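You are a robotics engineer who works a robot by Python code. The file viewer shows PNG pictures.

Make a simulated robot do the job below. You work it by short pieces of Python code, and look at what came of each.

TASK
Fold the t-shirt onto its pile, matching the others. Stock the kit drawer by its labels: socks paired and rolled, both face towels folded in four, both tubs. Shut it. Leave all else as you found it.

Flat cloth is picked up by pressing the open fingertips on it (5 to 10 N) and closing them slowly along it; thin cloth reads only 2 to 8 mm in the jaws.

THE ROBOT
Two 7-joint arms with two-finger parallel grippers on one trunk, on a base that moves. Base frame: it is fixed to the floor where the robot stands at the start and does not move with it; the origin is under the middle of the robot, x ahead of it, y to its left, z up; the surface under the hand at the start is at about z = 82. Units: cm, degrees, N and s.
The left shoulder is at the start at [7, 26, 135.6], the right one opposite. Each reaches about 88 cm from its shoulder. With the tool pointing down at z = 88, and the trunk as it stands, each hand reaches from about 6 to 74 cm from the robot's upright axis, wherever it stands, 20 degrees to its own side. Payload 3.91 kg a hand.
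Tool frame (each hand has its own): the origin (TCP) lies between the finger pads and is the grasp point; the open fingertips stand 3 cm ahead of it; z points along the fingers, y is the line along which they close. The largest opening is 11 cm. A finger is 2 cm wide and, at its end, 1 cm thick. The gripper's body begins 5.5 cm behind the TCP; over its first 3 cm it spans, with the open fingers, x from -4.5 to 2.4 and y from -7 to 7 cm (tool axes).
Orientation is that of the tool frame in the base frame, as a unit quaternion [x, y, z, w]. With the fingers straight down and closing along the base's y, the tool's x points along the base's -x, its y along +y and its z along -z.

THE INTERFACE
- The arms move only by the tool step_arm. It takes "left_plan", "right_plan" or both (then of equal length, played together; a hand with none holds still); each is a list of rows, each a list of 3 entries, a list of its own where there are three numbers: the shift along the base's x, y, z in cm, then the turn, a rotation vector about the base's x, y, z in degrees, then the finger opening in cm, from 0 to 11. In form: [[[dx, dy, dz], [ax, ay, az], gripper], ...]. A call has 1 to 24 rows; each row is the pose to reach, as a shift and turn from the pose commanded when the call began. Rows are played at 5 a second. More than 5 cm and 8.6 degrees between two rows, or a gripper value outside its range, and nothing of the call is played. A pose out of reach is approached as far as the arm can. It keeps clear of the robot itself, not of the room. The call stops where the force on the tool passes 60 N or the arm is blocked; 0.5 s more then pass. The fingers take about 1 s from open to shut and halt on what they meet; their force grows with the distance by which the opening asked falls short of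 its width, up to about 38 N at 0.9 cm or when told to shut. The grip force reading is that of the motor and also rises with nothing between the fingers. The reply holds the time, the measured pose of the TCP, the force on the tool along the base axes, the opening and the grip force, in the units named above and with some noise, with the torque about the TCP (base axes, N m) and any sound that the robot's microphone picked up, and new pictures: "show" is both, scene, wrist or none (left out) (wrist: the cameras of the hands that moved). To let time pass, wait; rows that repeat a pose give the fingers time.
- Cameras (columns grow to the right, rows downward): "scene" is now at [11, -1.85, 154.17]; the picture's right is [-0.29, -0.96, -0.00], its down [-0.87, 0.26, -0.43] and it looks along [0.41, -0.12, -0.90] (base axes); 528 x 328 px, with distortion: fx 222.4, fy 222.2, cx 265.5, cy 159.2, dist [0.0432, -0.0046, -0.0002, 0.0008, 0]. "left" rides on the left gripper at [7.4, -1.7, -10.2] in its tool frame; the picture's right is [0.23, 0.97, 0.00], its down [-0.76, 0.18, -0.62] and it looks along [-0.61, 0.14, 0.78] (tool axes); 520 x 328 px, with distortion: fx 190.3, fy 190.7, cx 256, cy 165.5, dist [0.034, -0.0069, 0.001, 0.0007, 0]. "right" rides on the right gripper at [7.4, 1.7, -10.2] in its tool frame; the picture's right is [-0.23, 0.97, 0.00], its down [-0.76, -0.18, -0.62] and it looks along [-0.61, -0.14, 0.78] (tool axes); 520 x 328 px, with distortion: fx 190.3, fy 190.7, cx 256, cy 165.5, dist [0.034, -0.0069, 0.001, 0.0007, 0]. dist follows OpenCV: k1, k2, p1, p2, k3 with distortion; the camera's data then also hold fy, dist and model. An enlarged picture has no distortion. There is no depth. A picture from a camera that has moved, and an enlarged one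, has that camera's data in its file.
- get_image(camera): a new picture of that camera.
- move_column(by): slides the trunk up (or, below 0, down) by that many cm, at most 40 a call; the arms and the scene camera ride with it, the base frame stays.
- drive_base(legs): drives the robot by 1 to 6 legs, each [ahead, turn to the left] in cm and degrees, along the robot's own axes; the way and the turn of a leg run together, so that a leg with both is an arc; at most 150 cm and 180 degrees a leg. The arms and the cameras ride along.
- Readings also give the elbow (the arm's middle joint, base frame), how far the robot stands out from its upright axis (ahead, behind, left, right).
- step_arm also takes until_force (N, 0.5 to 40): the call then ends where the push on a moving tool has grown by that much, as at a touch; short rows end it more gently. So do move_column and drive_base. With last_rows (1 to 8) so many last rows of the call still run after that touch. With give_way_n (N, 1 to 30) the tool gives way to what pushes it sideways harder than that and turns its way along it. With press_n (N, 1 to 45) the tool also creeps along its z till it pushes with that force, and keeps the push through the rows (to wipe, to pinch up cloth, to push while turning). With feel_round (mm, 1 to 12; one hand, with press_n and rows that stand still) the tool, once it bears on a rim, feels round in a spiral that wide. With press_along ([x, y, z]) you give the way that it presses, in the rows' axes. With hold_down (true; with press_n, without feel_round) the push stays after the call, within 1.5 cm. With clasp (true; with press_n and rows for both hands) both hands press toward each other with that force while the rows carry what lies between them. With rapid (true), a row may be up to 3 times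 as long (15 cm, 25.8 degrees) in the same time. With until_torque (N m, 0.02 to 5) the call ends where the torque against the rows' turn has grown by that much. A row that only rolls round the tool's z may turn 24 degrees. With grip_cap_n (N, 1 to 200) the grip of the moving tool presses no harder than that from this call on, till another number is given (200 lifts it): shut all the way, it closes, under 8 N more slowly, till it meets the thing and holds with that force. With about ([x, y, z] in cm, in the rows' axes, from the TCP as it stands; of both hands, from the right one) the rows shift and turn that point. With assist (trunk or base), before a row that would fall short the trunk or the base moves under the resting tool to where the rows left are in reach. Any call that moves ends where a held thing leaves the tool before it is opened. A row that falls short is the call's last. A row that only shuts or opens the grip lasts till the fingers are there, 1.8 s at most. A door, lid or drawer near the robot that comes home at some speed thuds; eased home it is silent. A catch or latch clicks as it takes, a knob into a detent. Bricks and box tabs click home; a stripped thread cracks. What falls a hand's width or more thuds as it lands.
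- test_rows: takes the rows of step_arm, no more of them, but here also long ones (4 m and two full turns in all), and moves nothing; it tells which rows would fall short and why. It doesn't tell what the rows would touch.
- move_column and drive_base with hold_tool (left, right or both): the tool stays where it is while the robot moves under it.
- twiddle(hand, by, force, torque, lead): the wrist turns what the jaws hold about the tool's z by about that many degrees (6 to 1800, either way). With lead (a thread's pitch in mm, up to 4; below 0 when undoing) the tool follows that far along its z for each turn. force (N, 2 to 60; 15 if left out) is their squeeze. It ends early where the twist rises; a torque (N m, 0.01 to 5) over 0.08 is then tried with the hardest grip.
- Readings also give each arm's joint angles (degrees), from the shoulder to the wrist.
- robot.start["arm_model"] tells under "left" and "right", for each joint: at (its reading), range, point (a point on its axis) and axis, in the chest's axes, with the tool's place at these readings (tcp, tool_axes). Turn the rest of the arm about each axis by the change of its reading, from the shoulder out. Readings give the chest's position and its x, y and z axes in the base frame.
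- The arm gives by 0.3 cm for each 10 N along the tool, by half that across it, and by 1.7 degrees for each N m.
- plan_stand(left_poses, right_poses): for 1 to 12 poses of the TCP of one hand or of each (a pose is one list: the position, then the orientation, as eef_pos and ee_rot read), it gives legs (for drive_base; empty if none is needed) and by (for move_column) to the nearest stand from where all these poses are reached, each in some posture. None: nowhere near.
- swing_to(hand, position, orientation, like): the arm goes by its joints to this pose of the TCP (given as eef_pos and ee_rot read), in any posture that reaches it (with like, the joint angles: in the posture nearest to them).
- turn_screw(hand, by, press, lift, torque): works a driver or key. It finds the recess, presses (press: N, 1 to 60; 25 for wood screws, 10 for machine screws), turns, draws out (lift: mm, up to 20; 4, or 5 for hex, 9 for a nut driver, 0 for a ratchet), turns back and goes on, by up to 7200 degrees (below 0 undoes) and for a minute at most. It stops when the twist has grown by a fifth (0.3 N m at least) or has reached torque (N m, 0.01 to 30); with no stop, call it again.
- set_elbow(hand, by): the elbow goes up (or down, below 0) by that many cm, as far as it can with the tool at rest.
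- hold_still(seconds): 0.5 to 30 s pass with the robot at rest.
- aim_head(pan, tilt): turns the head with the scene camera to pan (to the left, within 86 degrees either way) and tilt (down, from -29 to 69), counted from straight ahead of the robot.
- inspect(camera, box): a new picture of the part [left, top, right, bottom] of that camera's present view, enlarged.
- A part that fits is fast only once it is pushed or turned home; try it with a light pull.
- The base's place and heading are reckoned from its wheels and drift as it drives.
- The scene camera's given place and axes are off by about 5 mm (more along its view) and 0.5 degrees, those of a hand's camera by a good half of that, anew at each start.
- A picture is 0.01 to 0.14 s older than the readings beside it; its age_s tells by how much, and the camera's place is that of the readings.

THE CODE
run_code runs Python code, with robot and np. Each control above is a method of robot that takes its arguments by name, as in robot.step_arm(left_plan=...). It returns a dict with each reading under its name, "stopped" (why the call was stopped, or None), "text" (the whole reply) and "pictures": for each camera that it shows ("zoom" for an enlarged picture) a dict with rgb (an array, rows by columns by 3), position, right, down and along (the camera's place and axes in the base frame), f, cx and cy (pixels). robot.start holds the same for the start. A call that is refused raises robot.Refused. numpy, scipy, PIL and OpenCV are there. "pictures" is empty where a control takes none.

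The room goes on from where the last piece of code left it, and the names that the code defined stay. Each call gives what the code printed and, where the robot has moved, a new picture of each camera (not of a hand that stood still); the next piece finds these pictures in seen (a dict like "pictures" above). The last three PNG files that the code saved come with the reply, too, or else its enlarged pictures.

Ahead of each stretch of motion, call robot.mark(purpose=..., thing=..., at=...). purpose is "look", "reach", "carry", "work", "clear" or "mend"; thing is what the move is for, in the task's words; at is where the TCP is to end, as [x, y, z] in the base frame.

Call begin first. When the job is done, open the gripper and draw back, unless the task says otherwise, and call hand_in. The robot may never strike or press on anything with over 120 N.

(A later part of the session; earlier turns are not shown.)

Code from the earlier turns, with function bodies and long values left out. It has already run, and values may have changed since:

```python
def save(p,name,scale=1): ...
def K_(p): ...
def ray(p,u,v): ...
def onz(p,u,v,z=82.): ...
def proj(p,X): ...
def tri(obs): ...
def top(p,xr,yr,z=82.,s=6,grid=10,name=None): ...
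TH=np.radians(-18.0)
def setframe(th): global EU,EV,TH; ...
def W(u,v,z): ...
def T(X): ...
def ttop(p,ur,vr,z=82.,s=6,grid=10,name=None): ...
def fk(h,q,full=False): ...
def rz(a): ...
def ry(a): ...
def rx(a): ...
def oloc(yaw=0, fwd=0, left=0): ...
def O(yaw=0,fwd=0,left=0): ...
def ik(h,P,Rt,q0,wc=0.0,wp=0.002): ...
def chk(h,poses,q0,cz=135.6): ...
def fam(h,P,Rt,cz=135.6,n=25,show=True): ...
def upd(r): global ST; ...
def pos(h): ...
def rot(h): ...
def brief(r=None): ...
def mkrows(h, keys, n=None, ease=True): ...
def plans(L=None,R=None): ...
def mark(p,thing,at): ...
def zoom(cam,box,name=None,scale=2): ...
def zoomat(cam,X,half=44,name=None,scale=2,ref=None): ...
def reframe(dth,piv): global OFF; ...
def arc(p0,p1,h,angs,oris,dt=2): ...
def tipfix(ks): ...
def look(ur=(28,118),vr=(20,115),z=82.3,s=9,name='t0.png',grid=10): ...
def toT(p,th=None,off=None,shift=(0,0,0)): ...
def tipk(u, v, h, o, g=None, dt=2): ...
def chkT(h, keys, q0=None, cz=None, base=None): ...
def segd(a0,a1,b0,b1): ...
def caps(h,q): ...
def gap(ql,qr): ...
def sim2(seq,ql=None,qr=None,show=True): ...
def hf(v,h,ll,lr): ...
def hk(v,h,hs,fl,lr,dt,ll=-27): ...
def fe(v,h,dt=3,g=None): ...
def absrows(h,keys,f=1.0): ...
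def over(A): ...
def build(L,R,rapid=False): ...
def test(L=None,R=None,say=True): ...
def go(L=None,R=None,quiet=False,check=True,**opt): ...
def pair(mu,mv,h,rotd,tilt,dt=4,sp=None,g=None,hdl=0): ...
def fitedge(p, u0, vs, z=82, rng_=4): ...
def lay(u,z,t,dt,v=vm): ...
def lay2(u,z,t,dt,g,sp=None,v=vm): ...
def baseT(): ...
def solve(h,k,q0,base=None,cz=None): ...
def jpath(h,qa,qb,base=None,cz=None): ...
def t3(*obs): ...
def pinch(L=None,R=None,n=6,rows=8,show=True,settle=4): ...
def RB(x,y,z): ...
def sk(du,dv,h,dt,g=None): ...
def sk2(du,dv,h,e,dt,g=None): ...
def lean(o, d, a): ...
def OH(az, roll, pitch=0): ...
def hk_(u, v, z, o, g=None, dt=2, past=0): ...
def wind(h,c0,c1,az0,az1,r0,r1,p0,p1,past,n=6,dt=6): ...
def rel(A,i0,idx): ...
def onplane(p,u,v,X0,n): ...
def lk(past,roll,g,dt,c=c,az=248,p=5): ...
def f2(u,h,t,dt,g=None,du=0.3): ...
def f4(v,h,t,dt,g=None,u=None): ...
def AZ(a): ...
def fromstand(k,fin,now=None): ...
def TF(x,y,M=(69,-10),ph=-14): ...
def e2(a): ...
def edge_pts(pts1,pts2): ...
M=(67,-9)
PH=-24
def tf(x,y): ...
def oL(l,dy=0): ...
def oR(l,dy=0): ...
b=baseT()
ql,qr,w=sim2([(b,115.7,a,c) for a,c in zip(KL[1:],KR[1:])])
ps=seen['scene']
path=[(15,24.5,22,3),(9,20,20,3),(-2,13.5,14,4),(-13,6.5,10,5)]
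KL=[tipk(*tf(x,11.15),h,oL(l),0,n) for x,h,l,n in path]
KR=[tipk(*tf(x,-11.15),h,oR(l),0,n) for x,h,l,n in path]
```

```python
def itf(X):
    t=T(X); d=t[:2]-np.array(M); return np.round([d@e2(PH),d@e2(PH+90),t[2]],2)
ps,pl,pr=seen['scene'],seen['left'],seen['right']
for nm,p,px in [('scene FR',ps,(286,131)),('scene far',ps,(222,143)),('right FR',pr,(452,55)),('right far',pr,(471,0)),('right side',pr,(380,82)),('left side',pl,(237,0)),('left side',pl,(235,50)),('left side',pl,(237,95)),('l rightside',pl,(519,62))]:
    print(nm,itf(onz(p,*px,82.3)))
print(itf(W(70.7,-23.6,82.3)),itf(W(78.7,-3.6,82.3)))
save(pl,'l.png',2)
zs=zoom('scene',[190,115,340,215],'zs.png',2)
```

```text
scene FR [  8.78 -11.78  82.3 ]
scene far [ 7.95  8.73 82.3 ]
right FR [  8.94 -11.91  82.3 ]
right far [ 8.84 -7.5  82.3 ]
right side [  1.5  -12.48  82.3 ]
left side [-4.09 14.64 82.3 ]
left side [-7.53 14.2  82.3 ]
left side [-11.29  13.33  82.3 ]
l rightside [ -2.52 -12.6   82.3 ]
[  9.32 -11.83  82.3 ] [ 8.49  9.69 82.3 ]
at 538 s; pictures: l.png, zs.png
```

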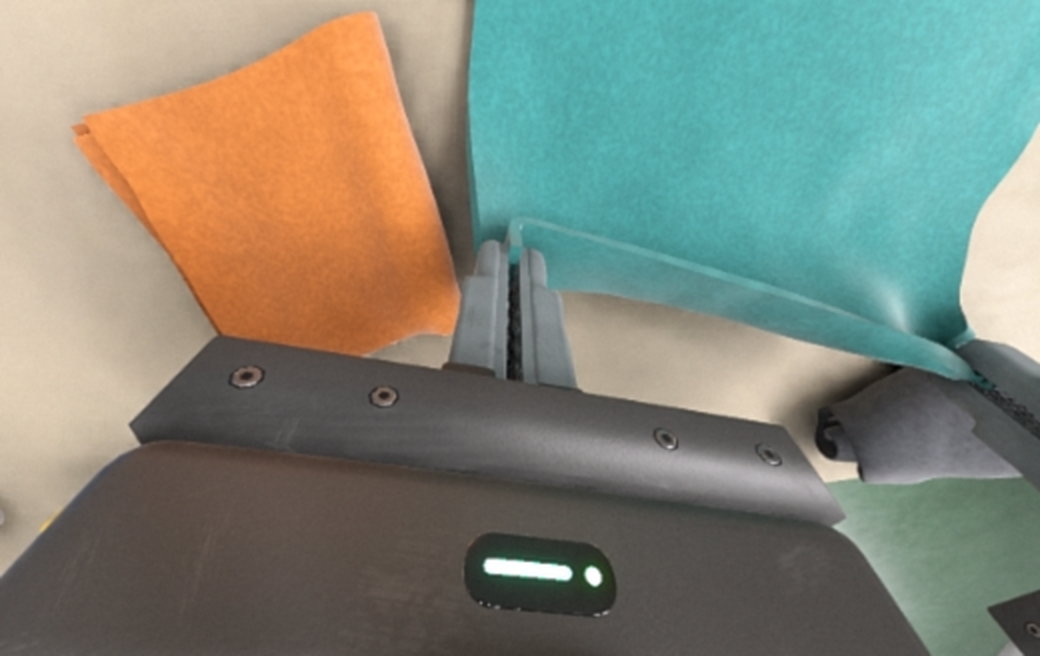

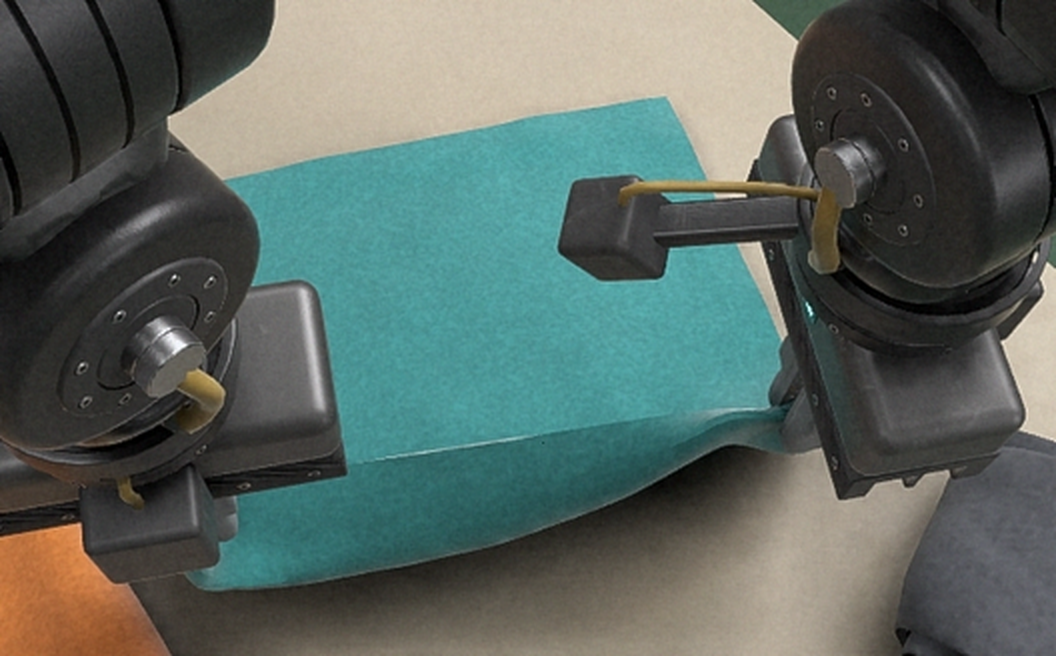

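```python
pathL=[(-8.2,12.0,9.5,5,3),(-3.8,12.5,8.6,0,3),(1.2,12.6,4.5,-5,3),(5.6,12.6,1.9,-8,4)]
pathR=[(-7.8,-10.3,9.5,5,3),(-3.3,-9.8,8.6,-3,3),(1.6,-9.7,4.5,-11,3),(5.7,-9.7,1.9,-19,4)]
KL=[tipk(*tf(x,y),h,oL(l),0,n) for x,y,h,l,n in pathL]
KR=[tipk(*tf(x,y),h,oR(l),0,n) for x,y,h,l,n in pathR]
sim2([(baseT(),115.7,a,c) for a,c in zip(KL,KR)])
mark('work','face towel',KL[-1][0])
r=go(L=KL,R=KR)
zs=zoom('scene',[185,105,325,192],'zs.png',2)
zl=zoom('left',[160,40,400,190],'zl.png',1.7)
zr=zoom('right',[150,30,390,180],'zr.png',1.7)
```

```text
(np.float64(24.656344086433016), np.float64(17.75092102309148), np.float64(-35.72706994604574)) 115.7 [64  5 94] L [ 119   15 -115  133  -62    5   36] 0.0 0.0 R [ 115   12 -112  120  -64    8  -85] 0.0 0.0 gap 4.9
(np.float64(24.656344086433016), np.float64(17.75092102309148), np.float64(-35.72706994604574)) 115.7 [69  4 94] L [ 116   19 -117  122  -62   11   22] 0.0 0.0 R [ 113    7 -117  101  -63   21  -99] 0.0 0.0 gap 5.0
(np.float64(24.656344086433016), np.float64(17.75092102309148), np.float64(-35.72706994604574)) 115.7 [73  2 89] L [ 109   19 -120  106  -62   16    7] 0.0 0.0 R [ 107   -2 -125   77  -63   34 -114] 0.0 0.0 gap 5.0
(np.float64(24.656344086433016), np.float64(17.75092102309148), np.float64(-35.72706994604574)) 115.7 [78  0 87] L [ 104   17 -122   91  -63   21   -5] 0.0 0.0 R [ 100  -17 -147   46  -61   62 -128] 0.0 0.1 gap 5.2
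t=541.0 stopped=None
 left T[77.59  0.13 86.91] F[-0.4  0.6  0.7] open 0.26 gf 38.1 q[ 105   17 -123   92  -61   21   -4] el[ 80.  21. 124.]
 right T[ 69.15 -20.58  86.76] F[-0.1  0.9 -0.4] open 0.46 gf 24.9 q[  98  -18 -144   41  -70   60 -136] el[ 52. -18. 118.]
 base T[24.7 17.8] hd -35.7 chest z 115.8
 left joints allow a turn about the tool's z of: [170.0, -180.0]
 right joints allow a turn about the tool's z of: [320.0, -40.0]
at 541 s; pictures: scene, right, left, zs.png, zl.png, zr.png
```

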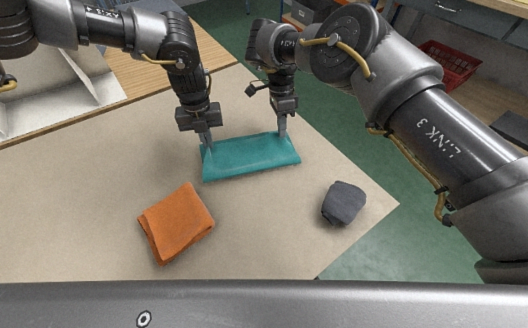

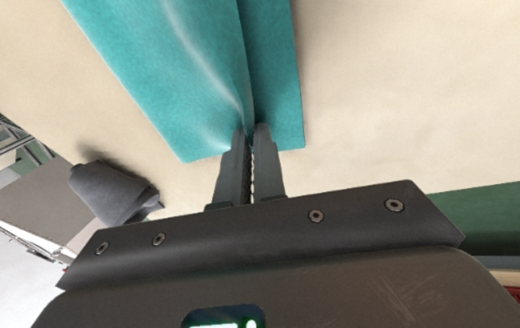

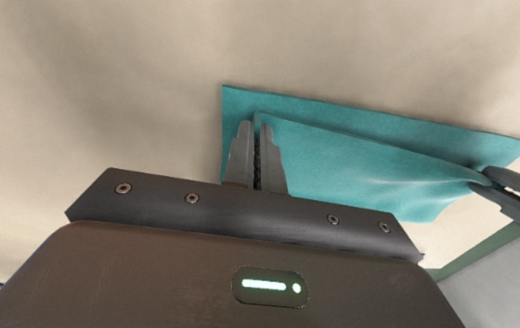

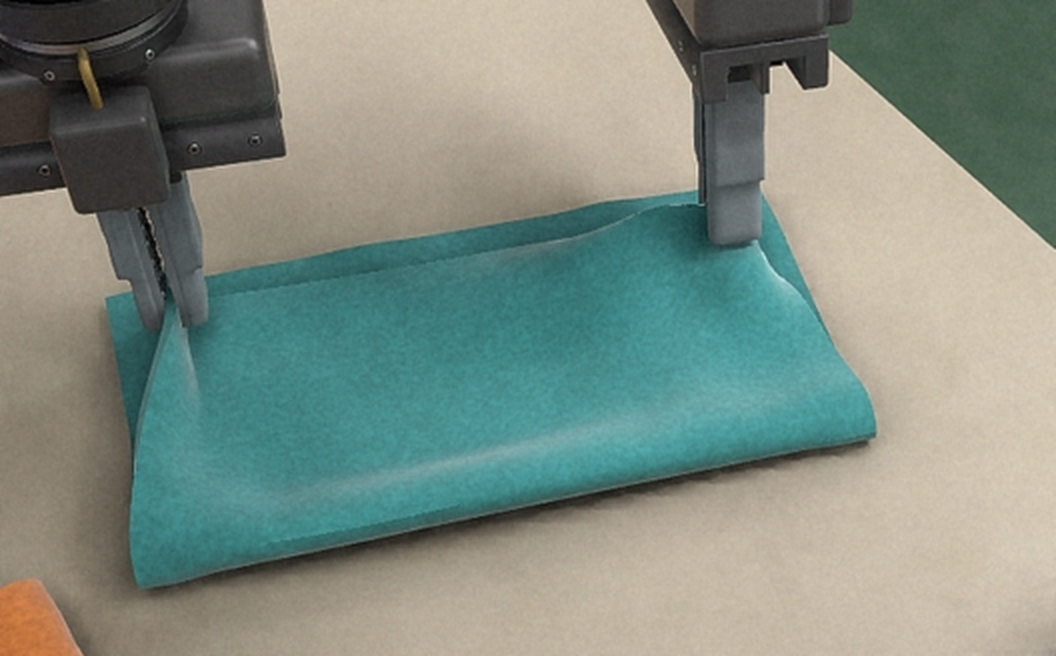

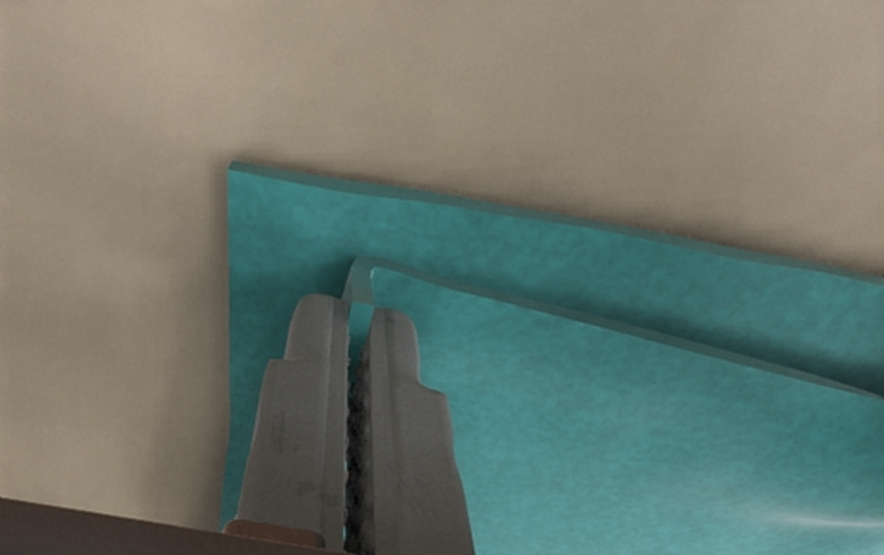

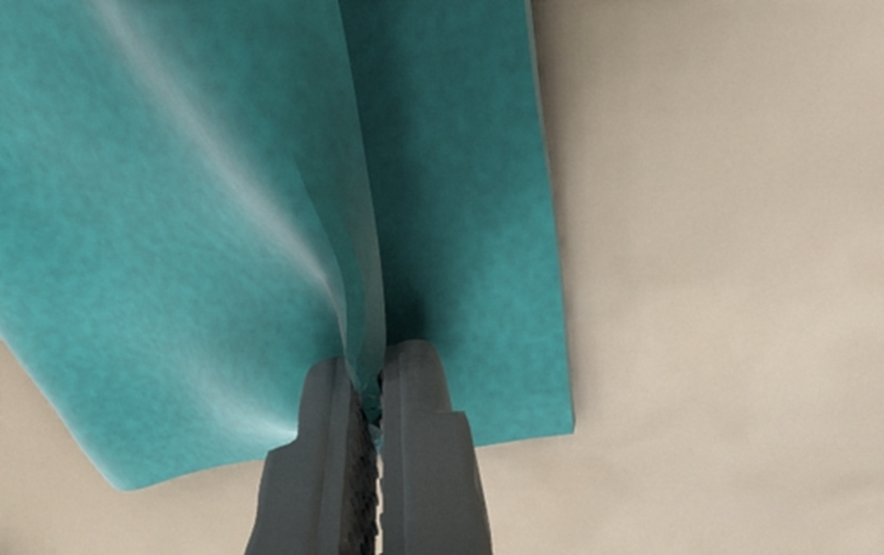

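```python
print('FL',itf(onz(zl,231/1.7,165/1.7,82.3)),'FR',itf(onz(zr,573/1.7,430/1.7,82.3)))
print('FL s',itf(onz(zs,106/2,297/2,82.3)),'FR s',itf(onz(zs,762/2,191/2,82.3)))
for z in (83,83.5,84): print(z,'top edge L',itf(onz(zl,365/1.7,262/1.7,z)),itf(onz(zl,600/1.7,322/1.7,z)),itf(onz(zl,880/1.7,398/1.7,z)),'R',itf(onz(zr,340/1.7,0,z)),itf(onz(zr,378/1.7,250/1.7,z)))
print('fold',itf(onz(zs,140/2,585/2,82.6)),itf(onz(zs,875/2,435/2,82.6)))
print(itf(pos('left')+3*rot('left').apply([0,0,1])),itf(pos('right')+3*rot('right').apply([0,0,1])))
```

```text
FL [ 8.12 15.82 82.3 ] FR [  8.99 -11.97  82.3 ]
FL s [ 8.86 15.64 82.3 ] FR s [  9.09 -11.9   82.3 ]
83 top edge L [ 7.1  12.86 83.  ] [ 6.92  7.57 83.  ] [ 6.56  0.24 83.  ] R [ 6.04 -3.07 83.  ] [ 5.65 -7.14 83.  ]
83.5 top edge L [ 7.38 12.92 83.5 ] [ 7.21  7.83 83.5 ] [ 6.86  0.78 83.5 ] R [ 6.25 -3.05 83.5 ] [ 5.87 -6.96 83.5 ]
84 top edge L [ 7.67 12.98 84.  ] [ 7.5   8.09 84.  ] [ 7.17  1.33 84.  ] R [ 6.46 -3.03 84.  ] [ 6.1  -6.77 84.  ]
fold [-5.06 14.83 82.6 ] [ -4.13 -12.86  82.6 ]
[ 5.56 12.64 83.94] [ 5.71 -9.71 83.92]
at 541 s; pictures: none, as the robot has not moved
```

```python
KL=[tipk(*tf(6.3,12.75),1.6,oL(-8),0,2),tipk(*tf(6.3,13.9),2.0,oL(-8),3.6,4),tipk(*tf(6.3,14.3),4.0,oL(-6),4.2,2),tipk(*tf(2,14.3),8,oL(0),4.2,4)]
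KR=[tipk(*tf(6.5,-9.6),1.7,oR(-16),0,2),tipk(*tf(7.5,-9.6),2.2,oR(-12),3.6,4),tipk(*tf(8,-9.6),4.5,oR(-8),4,2),tipk(*tf(4,-19),13,oR(0,-10),4,4)]
sim2([(baseT(),115.7,a,c) for a,c in zip(KL,KR)])
mark('clear','face towel',KL[-1][0])
r=go(L=KL,R=KR)
zs=zoom('scene',[185,105,325,192],'zs.png',2)
zl=zoom('left',[160,10,480,210],'zl.png',1.7)
```

```text
(np.float64(24.656344086433016), np.float64(17.75092102309148), np.float64(-35.72706994604574)) 115.7 [78  0 87] L [ 104   17 -122   89  -63   21   -7] 0.0 0.0 R [  99  -16 -142   46  -64   56 -129] 0.0 0.0 gap 5.1
(np.float64(24.656344086433016), np.float64(17.75092102309148), np.float64(-35.72706994604574)) 115.7 [79  1 87] L [ 104   19 -122   90  -64   21   -7] 0.0 0.0 R [ 101  -13 -137   49  -64   49 -127] 0.0 0.0 gap 6.3
(np.float64(24.656344086433016), np.float64(17.75092102309148), np.float64(-35.72706994604574)) 115.7 [79  1 89] L [ 107   20 -121   94  -64   20   -6] 0.0 0.0 R [ 104   -9 -131   56  -64   42 -125] 0.0 0.0 gap 6.8
(np.float64(24.656344086433016), np.float64(17.75092102309148), np.float64(-35.72706994604574)) 115.7 [75  3 93] L [ 113   22 -119  111  -64   13    8] 0.0 0.0 R [ 117   12 -123   87  -65   28 -109] 0.0 0.0 gap 17.3
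t=544.8 stopped=None
 left T[74.63  3.19 92.9 ] F[-0.1  0.7  0.2] open 4.18 gf 0.0 q[ 114   22 -120  111  -64   14    8] el[ 80.  24. 129.]
 right T[ 62.89 -27.98  97.95] F[ 0.   0.3 -0.5] open 4.02 gf 0.1 q[ 115   14 -118   87  -70   25 -110] el[ 40. -33. 130.]
 base T[24.7 17.8] hd -35.7 chest z 115.8
 left joints allow a turn about the tool's z of: [180.0, -160.0]
 right joints allow a turn about the tool's z of: [280.0, -70.0]
at 545 s; pictures: scene, right, left, zs.png, zl.png
```

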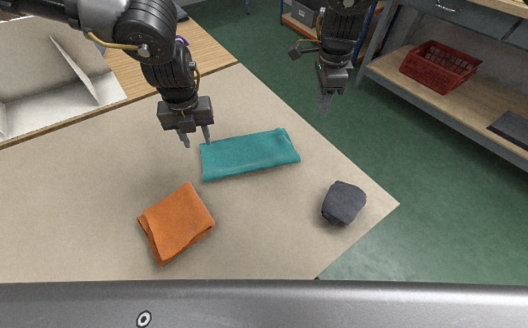

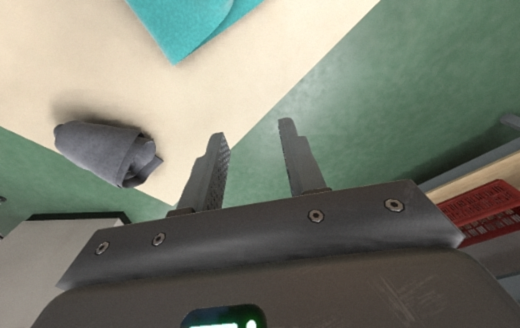

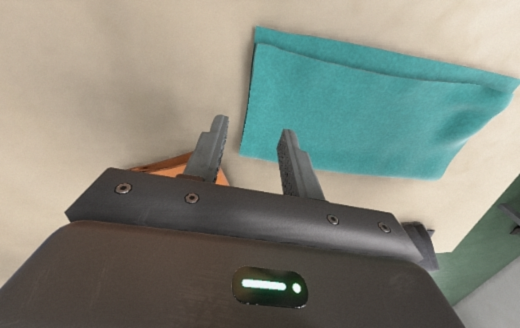

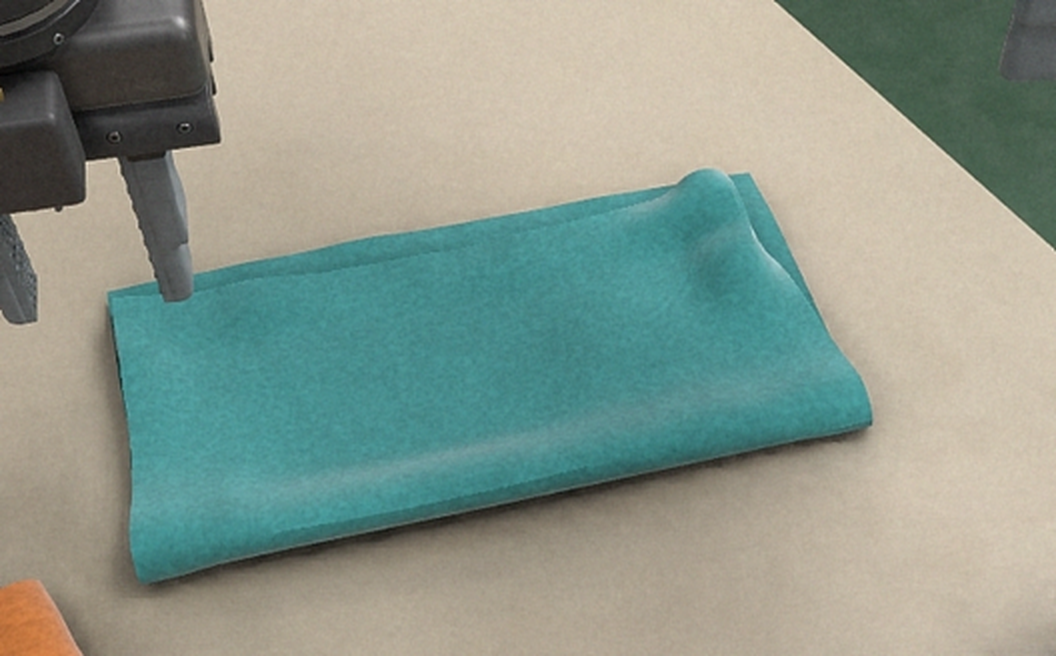

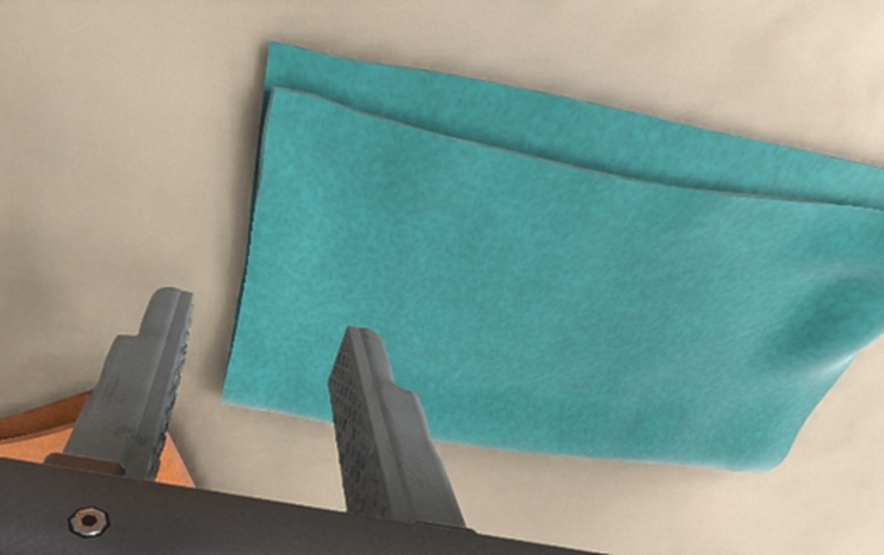

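```python
zr=zoom('right',[140,0,280,88],'zr.png',1.8)
zl=zoom('left',[410,55,520,145],'zl.png',1.8)
zs=zoom('scene',[255,115,315,152],'zs.png',1.6)
```

```text
at 545 s; pictures: zr.png, zl.png, zs.png
```

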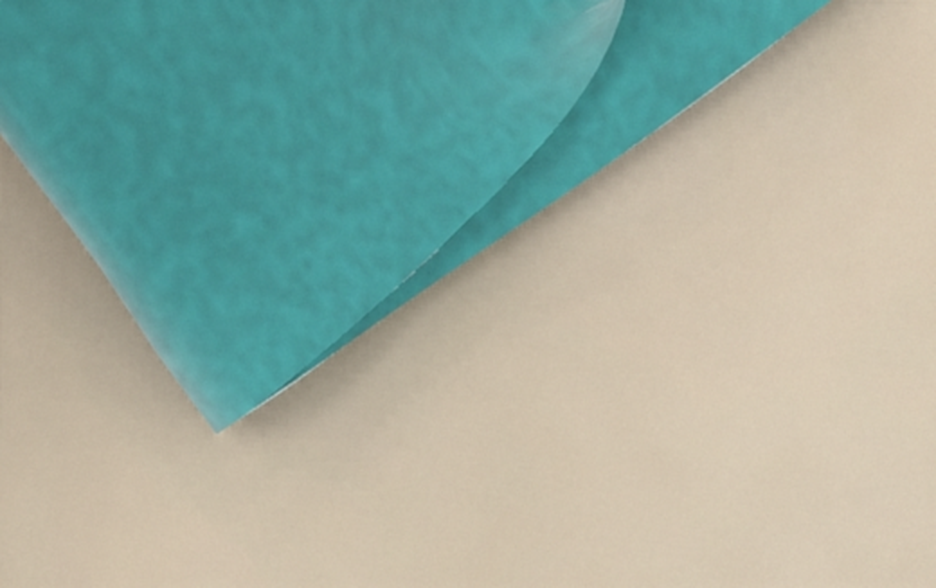

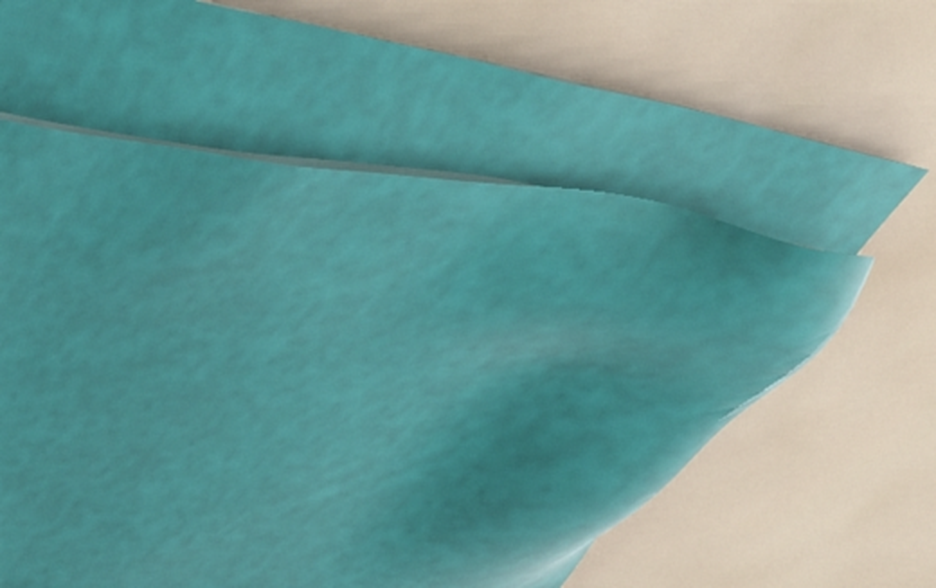

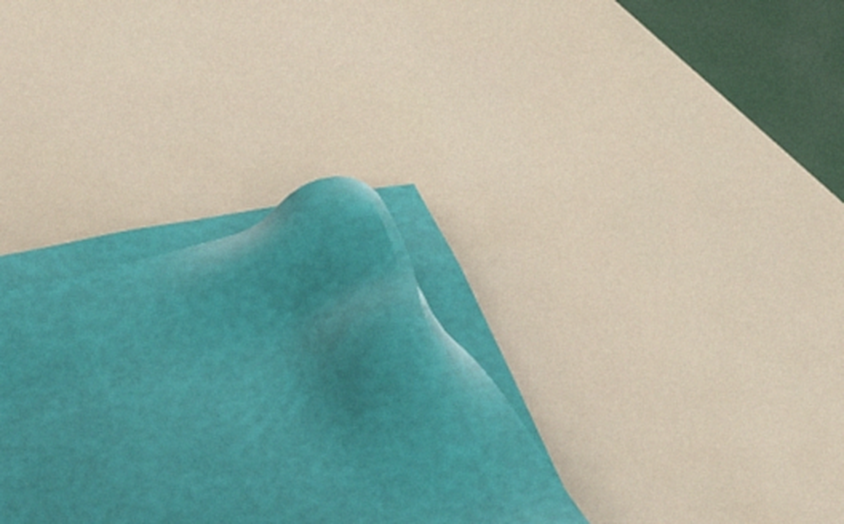

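```python
def oF(l): return lean(O(180+PH),AZ(PH+90),l)
kp=tipk(*tf(2.3,-10.8),4.5,oF(7),4.6,9)
b=baseT(); hdB=b[2]
kRrest=(RB(40,-37,103),O(180+hdB),4,9)
seq=[(b,115.8,k,kRrest) for k in [kp,tipk(*tf(2.3,-10.8),0.5,oF(7)),tipk(*tf(2.2,1),10,oF(-8)),tipk(*tf(2,12.8),2.2,oF(-25))]]
sim2(seq)
mark('reach','face towel',tipk(*tf(2.3,-10.8),0.5,oF(7))[0])
r=go(L=[tipk(*tf(2.2,4),9,oF(2),4.6,4),tipk(*tf(2.3,-8),7.5,oF(6),4.6,4),(kp[0],kp[1],4.6,3)],R=[kRrest,(None,None,None,2)])
zl=zoom('left',[150,10,390,170],'zl.png',2)
```

```text
(np.float64(24.653258410192628), np.float64(17.760433047173635), np.float64(-35.72706994604574)) 115.8 [ 65 -20  89] L [ 100  -23 -116   50  -79   25   -6] 0.2 0.7 R [ 139   54 -128  129  -76   23  -21] 0.0 0.0 gap 16.0
(np.float64(24.653258410192628), np.float64(17.760433047173635), np.float64(-35.72706994604574)) 115.8 [ 65 -20  85] L [  93  -23 -112   46  -81   17  -10] 0.2 0.9 R [ 140   53 -130  129  -75   23  -21] 0.0 0.0 gap 16.2
(np.float64(24.653258410192628), np.float64(17.760433047173635), np.float64(-35.72706994604574)) 115.8 [70 -9 95] L [ 107   11 -106   98  -67   14   10] 0.0 0.0 R [ 141   53 -130  129  -75   24  -21] 0.0 0.0 gap 30.1
(np.float64(24.653258410192628), np.float64(17.760433047173635), np.float64(-35.72706994604574)) 115.8 [75  3 87] L [  93   42 -106  114  -52    0   -7] 0.0 0.0 R [ 141   53 -130  129  -75   24  -21] 0.0 0.0 gap 40.0
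t=548.7 stopped=None
 left T[ 64.61 -20.1   89.54] F[-0.5  0.6  0. ] open 4.48 gf 0.0 q[  98  -23 -112   47  -83   22   -9] el[ 62.   1. 120.]
 right T[ 35.54 -35.66 103.02] F[0.2 0.7 0.2] open 4.02 gf 0.1 q[ 140   54 -128  130  -76   24  -20] el[ 12. -41. 133.]
 base T[24.7 17.8] hd -35.7 chest z 115.7
 left joints allow a turn about the tool's z of: [170.0, -180.0]
 right joints allow a turn about the tool's z of: [190.0, -150.0]
at 549 s; pictures: scene, right, left, zl.png
```

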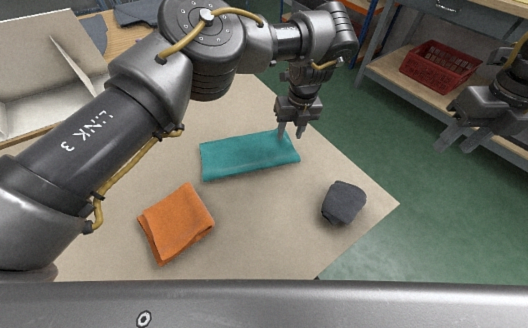

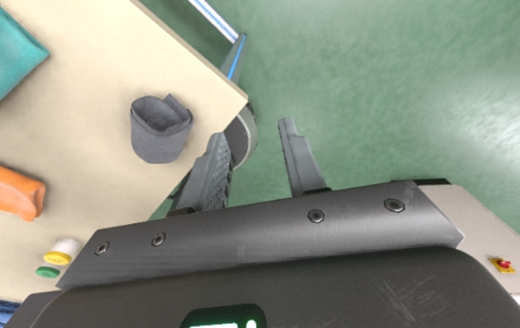

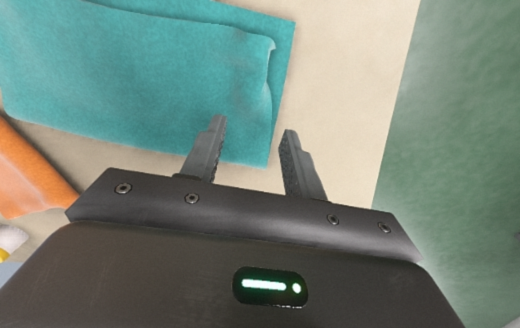

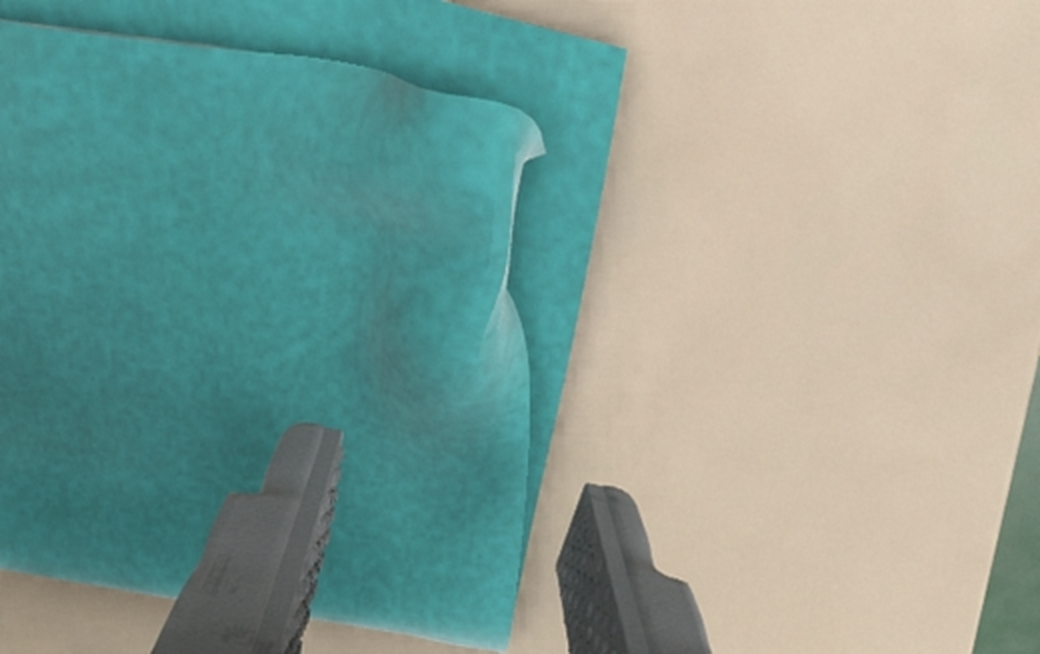

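```python
for nm,a,b,z in [('low FR',625,50,82.3),('low edge',583,300,82.3),('low edge',545,480,82.3),('fold corner',510,650,83),('top edge',528,400,83),('top edge',525,520,82.8),('curl start',505,290,83.5),('hump',520,130,84.3),('top far',300,57,83),('top far',0,22,82.8)]:
    print(nm,itf(onz(zl,a/2,b/2,z)))
pl=seen['left']
print(itf(onz(pl,6,114,83)))
zr=zoom('right',[0,0,120,110],'zr.png',1.5)
```

```text
low FR [  9.64 -11.32  82.3 ]
low edge [  5.47 -11.94  82.3 ]
low edge [  1.33 -12.37  82.3 ]
fold corner [ -3.39 -12.84  83.  ]
top edge [  3.36 -11.4   83.  ]
top edge [  0.41 -12.16  82.8 ]
curl start [  5.53 -10.33  83.5 ]
hump [ 8.21 -9.93 84.3 ]
top far [ 8.22 -5.79 83.  ]
top far [ 7.41 -0.21 82.8 ]
[-5.18 15.85 83.  ]
at 549 s; pictures: zr.png
```

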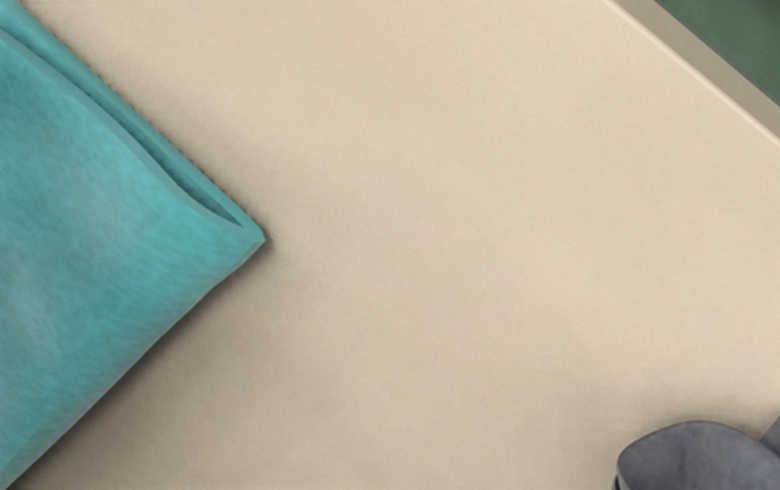

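```python
k=tipk(*tf(2.4,-10.6),0.75,oF(6.5),4.6,4)
test([k],None)
mark('reach','face towel',k[0])
r=go(L=[k])
r=pinch(L=1.4*AZ(PH+90),n=8)
```

```text
TEST(4 rows): every row is in reach
t=550.0 stopped=None
 left T[ 64.71 -20.02  85.75] F[-0.3  0.6  0.2] open 4.48 gf 0.0 q[  96  -23 -119   50  -76   24   -5] el[ 63.   1. 118.]
 right T[ 35.52 -35.68 103.03] F[0.1 0.1 0.4] open 4.02 gf 0.1 q[ 140   54 -128  130  -76   24  -20] el[ 12. -41. 133.]
 base T[24.7 17.8] hd -35.7 chest z 115.7
 left joints allow a turn about the tool's z of: [170.0, -180.0]
t=553.6 stopped=None
 left T[ 65.25 -18.85  85.57] F[-0.8 -0.6  8.3] open 0.94 gf 38.7 q[  97  -20 -117   55  -75   21   -3] el[ 65.   2. 118.]
 right T[ 35.49 -35.63 103.05] F[ 0.1  0.2 -0.4] open 4.02 gf 0.1 q[ 140   54 -128  130  -76   24  -20] el[ 12. -41. 133.]
 base T[24.7 17.8] hd -35.7 chest z 115.7
 left_mean force: [-1.1, -0.95, 8.74]
 right_mean force: [0.31, 0.17, -0.36]
 left joints allow a turn about the tool's z of: [180.0, -180.0]
at 554 s; pictures: scene, left, zl.png
```

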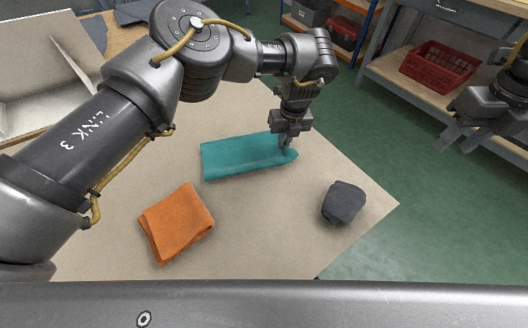

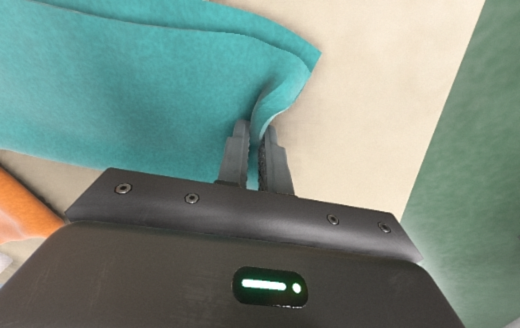

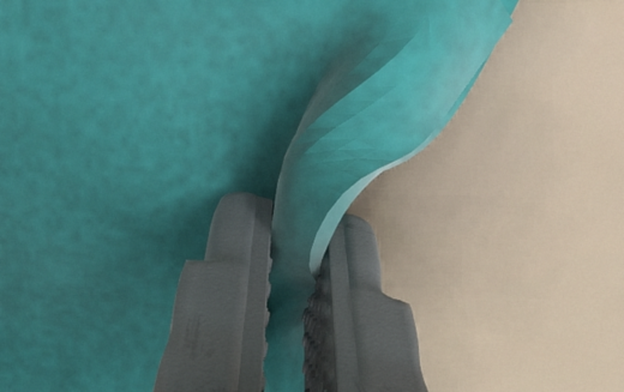

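```python
mark('work','face towel',tipk(*tf(1.9,12.6),2.2,oF(-25))[0])
r=go(L=[tipk(*tf(2.4,-7.8),3.5,oF(5),0,2),tipk(*tf(2.3,-3),8.5,oF(0),0,3),tipk(*tf(2.2,0.5),10,oF(-6),0,2)])
zs=zoom('scene',[185,95,325,182],'zs.png',2)
zl=zoom('left',[130,10,390,180],'zl.png',1.7)
```

```text
t=555.5 stopped=None
 left T[69.34 -9.01 94.62] F[-0.4  0.3  0. ] open 0.77 gf 32.9 q[ 108    9 -108   97  -67   15   10] el[ 77.  16. 127.]
 right T[ 35.55 -35.63 103.04] F[ 0.1  0.6 -0.5] open 4.02 gf 0.1 q[ 140   54 -128  130  -76   24  -20] el[ 12. -41. 133.]
 base T[24.7 17.8] hd -35.7 chest z 115.7
 left joints allow a turn about the tool's z of: [200.0, -160.0]
at 556 s; pictures: scene, left, zs.png, zl.png
```

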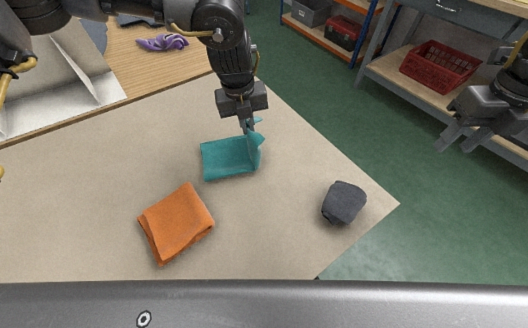

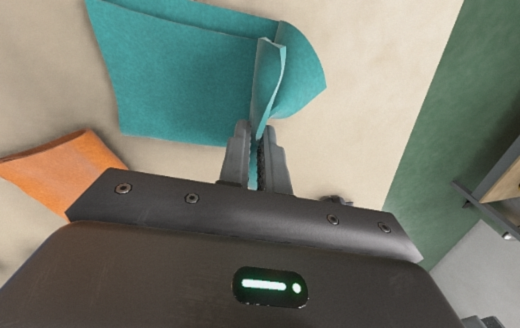

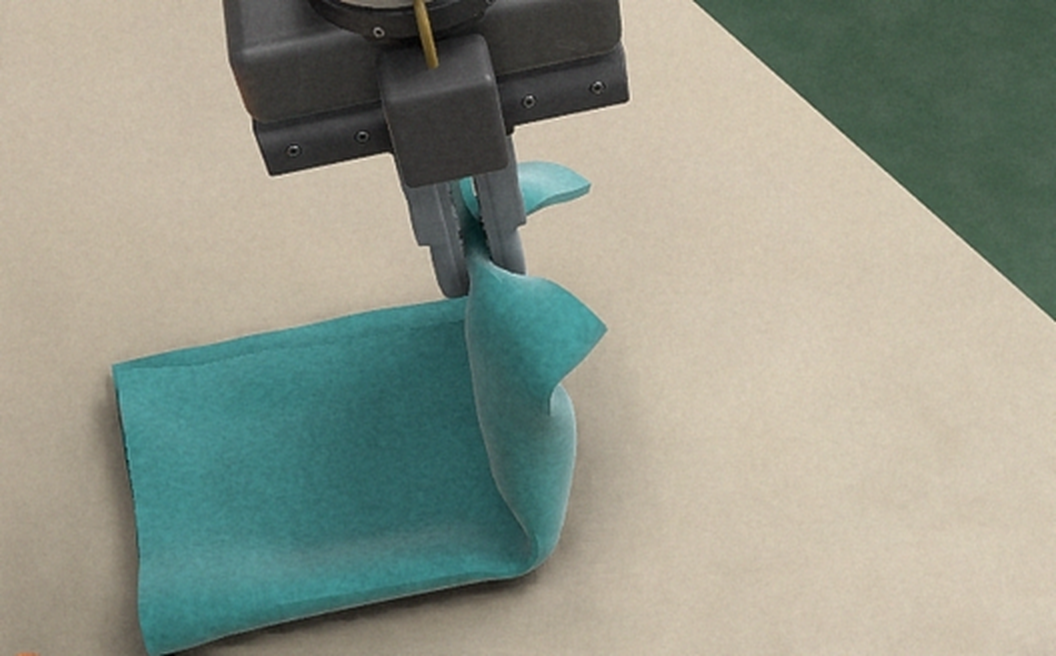

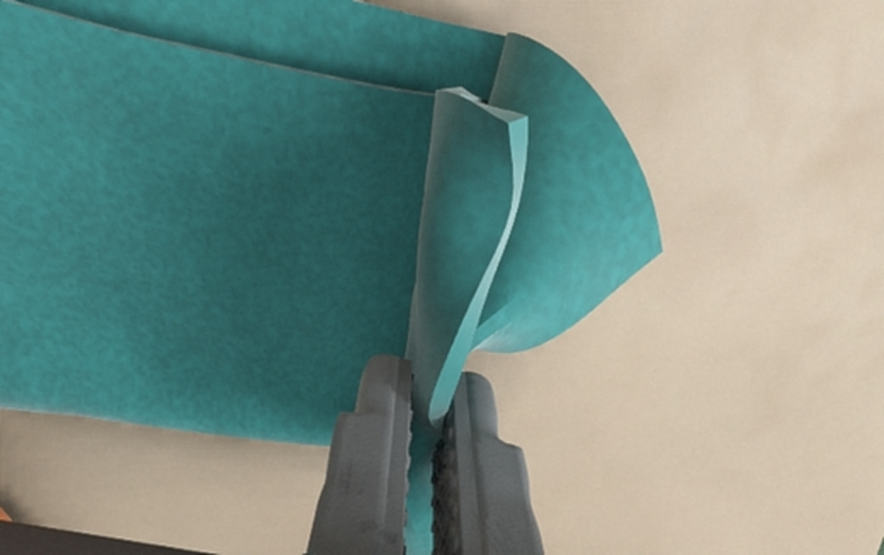

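```python
def oF(l): return lean(O(180+PH+3),AZ(PH+93),l)
r=go(L=[tipk(*tf(1.6,4.5),9,oF(-13),0,2),tipk(*tf(1.2,9.2),5.2,oF(-22),0,3),tipk(*tf(1.0,12.5),2.5,oF(-30),0,3)])
zs=zoom('scene',[170,105,290,180],'zs.png',2)
zl=zoom('left',[130,10,390,180],'zl.png',1.7)
```

```text
t=558.1 stopped=None
 left T[73.6   3.44 87.08] F[0.  0.1 0.1] open 0.74 gf 32.0 q[  93   45 -108  118  -45   -3   -5] el[ 83.  38. 116.]
 right T[ 35.56 -35.65 103.03] F[ 0.2  0.5 -0.2] open 4.02 gf 0.2 q[ 140   54 -128  130  -76   24  -20] el[ 12. -41. 133.]
 base T[24.7 17.8] hd -35.7 chest z 115.8
 left joints allow a turn about the tool's z of: [170.0, -180.0]
at 558 s; pictures: scene, left, zs.png, zl.png
```

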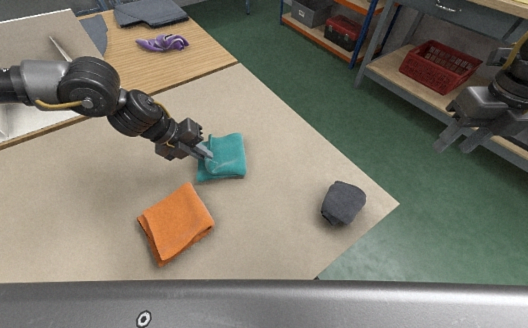

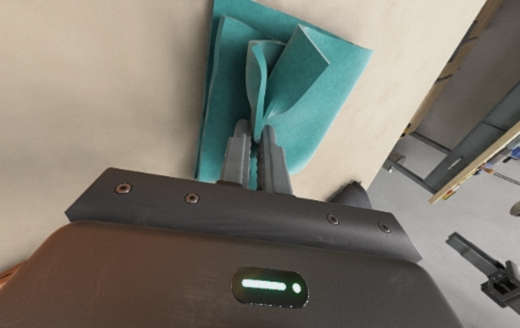

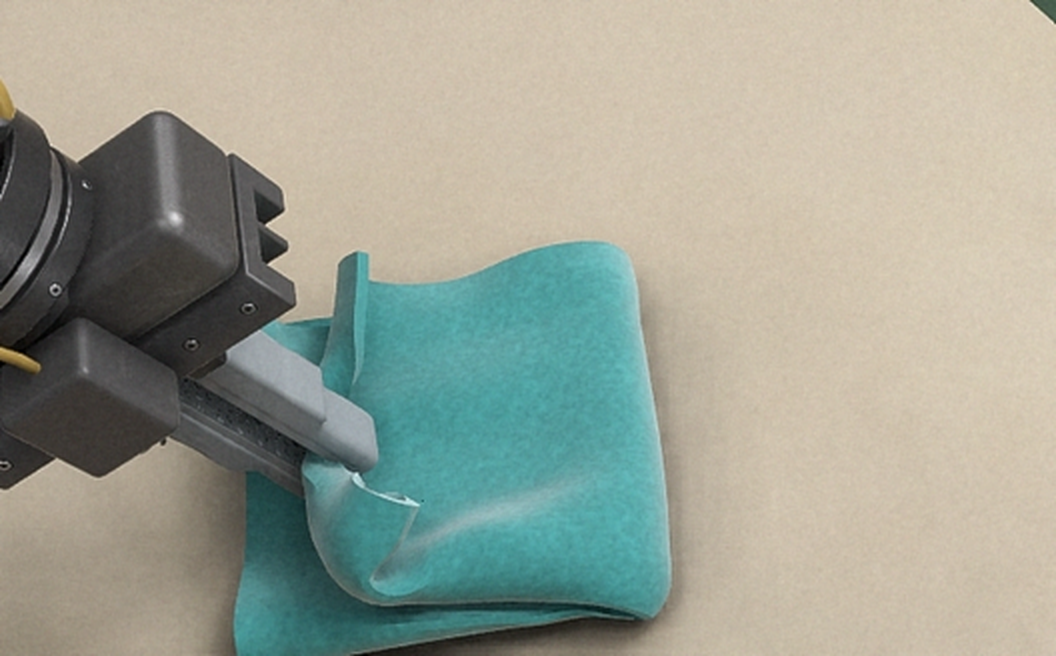

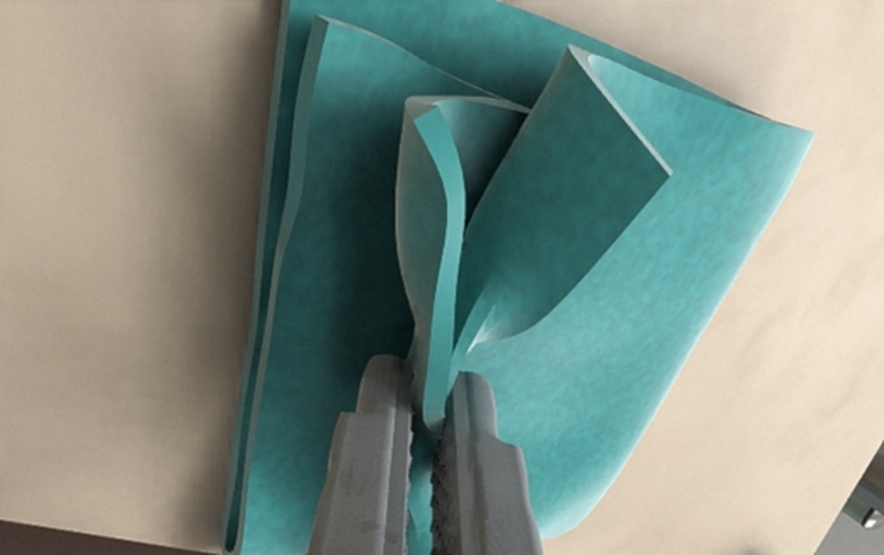

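```python
ks=[tipk(*tf(0.9,12.9),2.5,oF(-40),0,2),tipk(*tf(0.9,13.3),3.4,oF(-42),3.4,4),tipk(*tf(0.8,17.5),4.6,oF(-42),4,3),tipk(*tf(0.5,21),10,oF(-25),4,3)]
mark('clear','face towel',ks[-1][0])
r=go(L=ks)
zs=zoom('scene',[170,105,290,190],'zs.png',2)
zl=zoom('left',[190,10,450,180],'zl.png',1.7)
```

```text
t=561.7 stopped=None
 left T[76.41 11.07 94.69] F[-0.1  0.  -0.1] open 4.08 gf 0.0 q[ 106   56 -106  124  -58    9   -4] el[ 81.  45. 122.]
 right T[ 35.58 -35.65 103.03] F[ 0.3  0.7 -0.2] open 4.02 gf 0.0 q[ 140   54 -128  130  -76   24  -20] el[ 12. -41. 133.]
 base T[24.7 17.8] hd -35.7 chest z 115.7
 left joints allow a turn about the tool's z of: [160.0, -170.0]
at 562 s; pictures: scene, left, zs.png, zl.png
```

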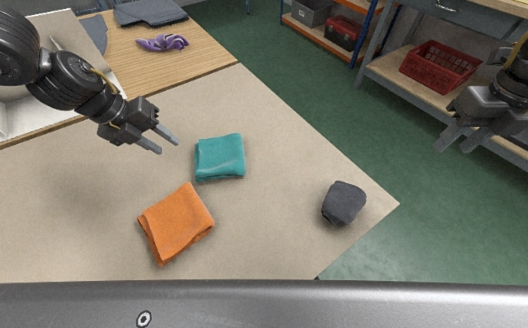

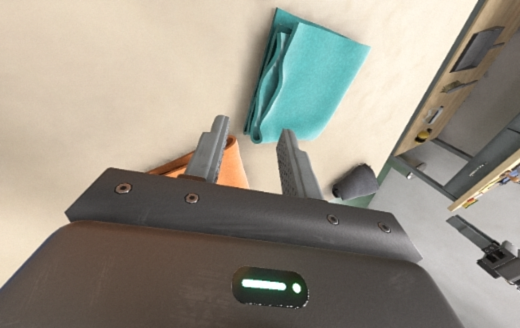

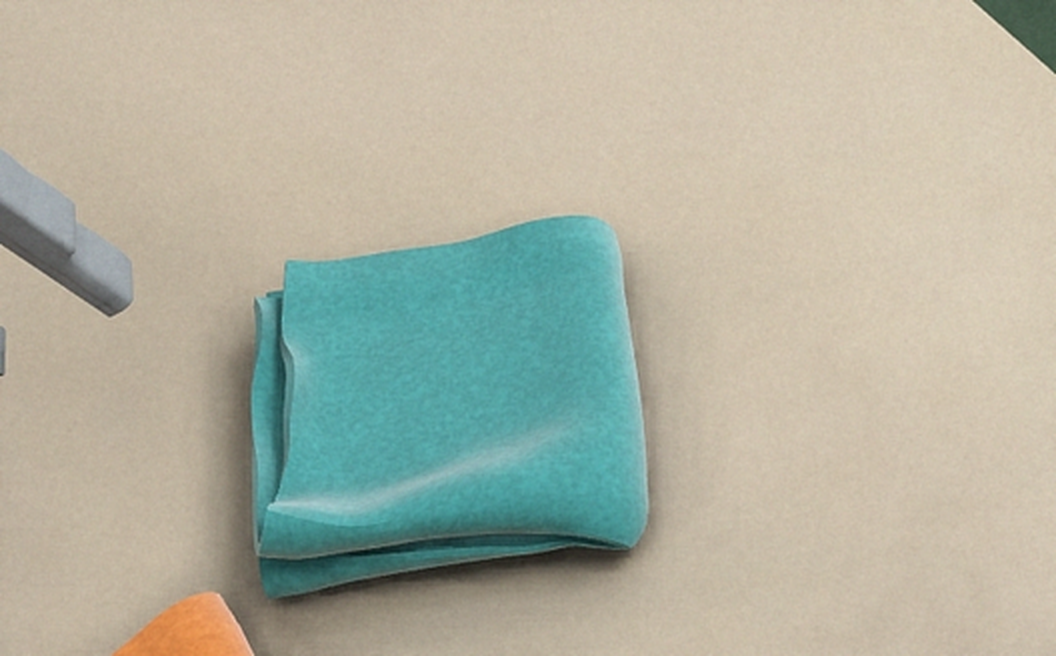

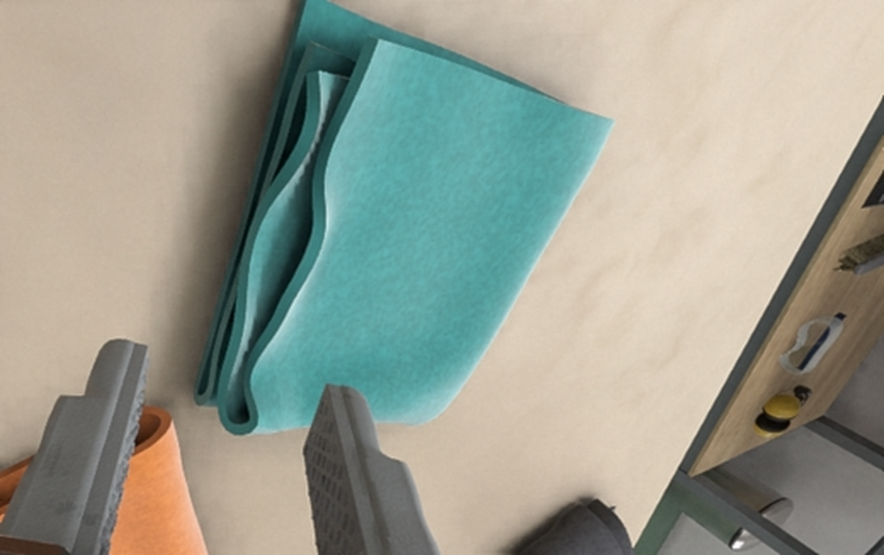

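```python
print('start in table frame',T([0,0,0]),-np.degrees(TH))
pr=robot.get_image(camera='right')['pictures']['right']; save(pr,'r.png',2)
save(robot.start['pictures']['scene'],'s0.png',2)
ps=robot.get_image(camera='scene')['pictures']['scene']
zz=look((36,86),(-30,30),z=83.5,s=14,name='t0.png',grid=5)
print(robot.start['stands out'])
```

```text
start in table frame [2.43 0.11 0.  ] 17.972930053954265
[50.0, 28.0, 32.0, 62.0]
at 562 s; pictures: r.png, s0.png, t0.png
```

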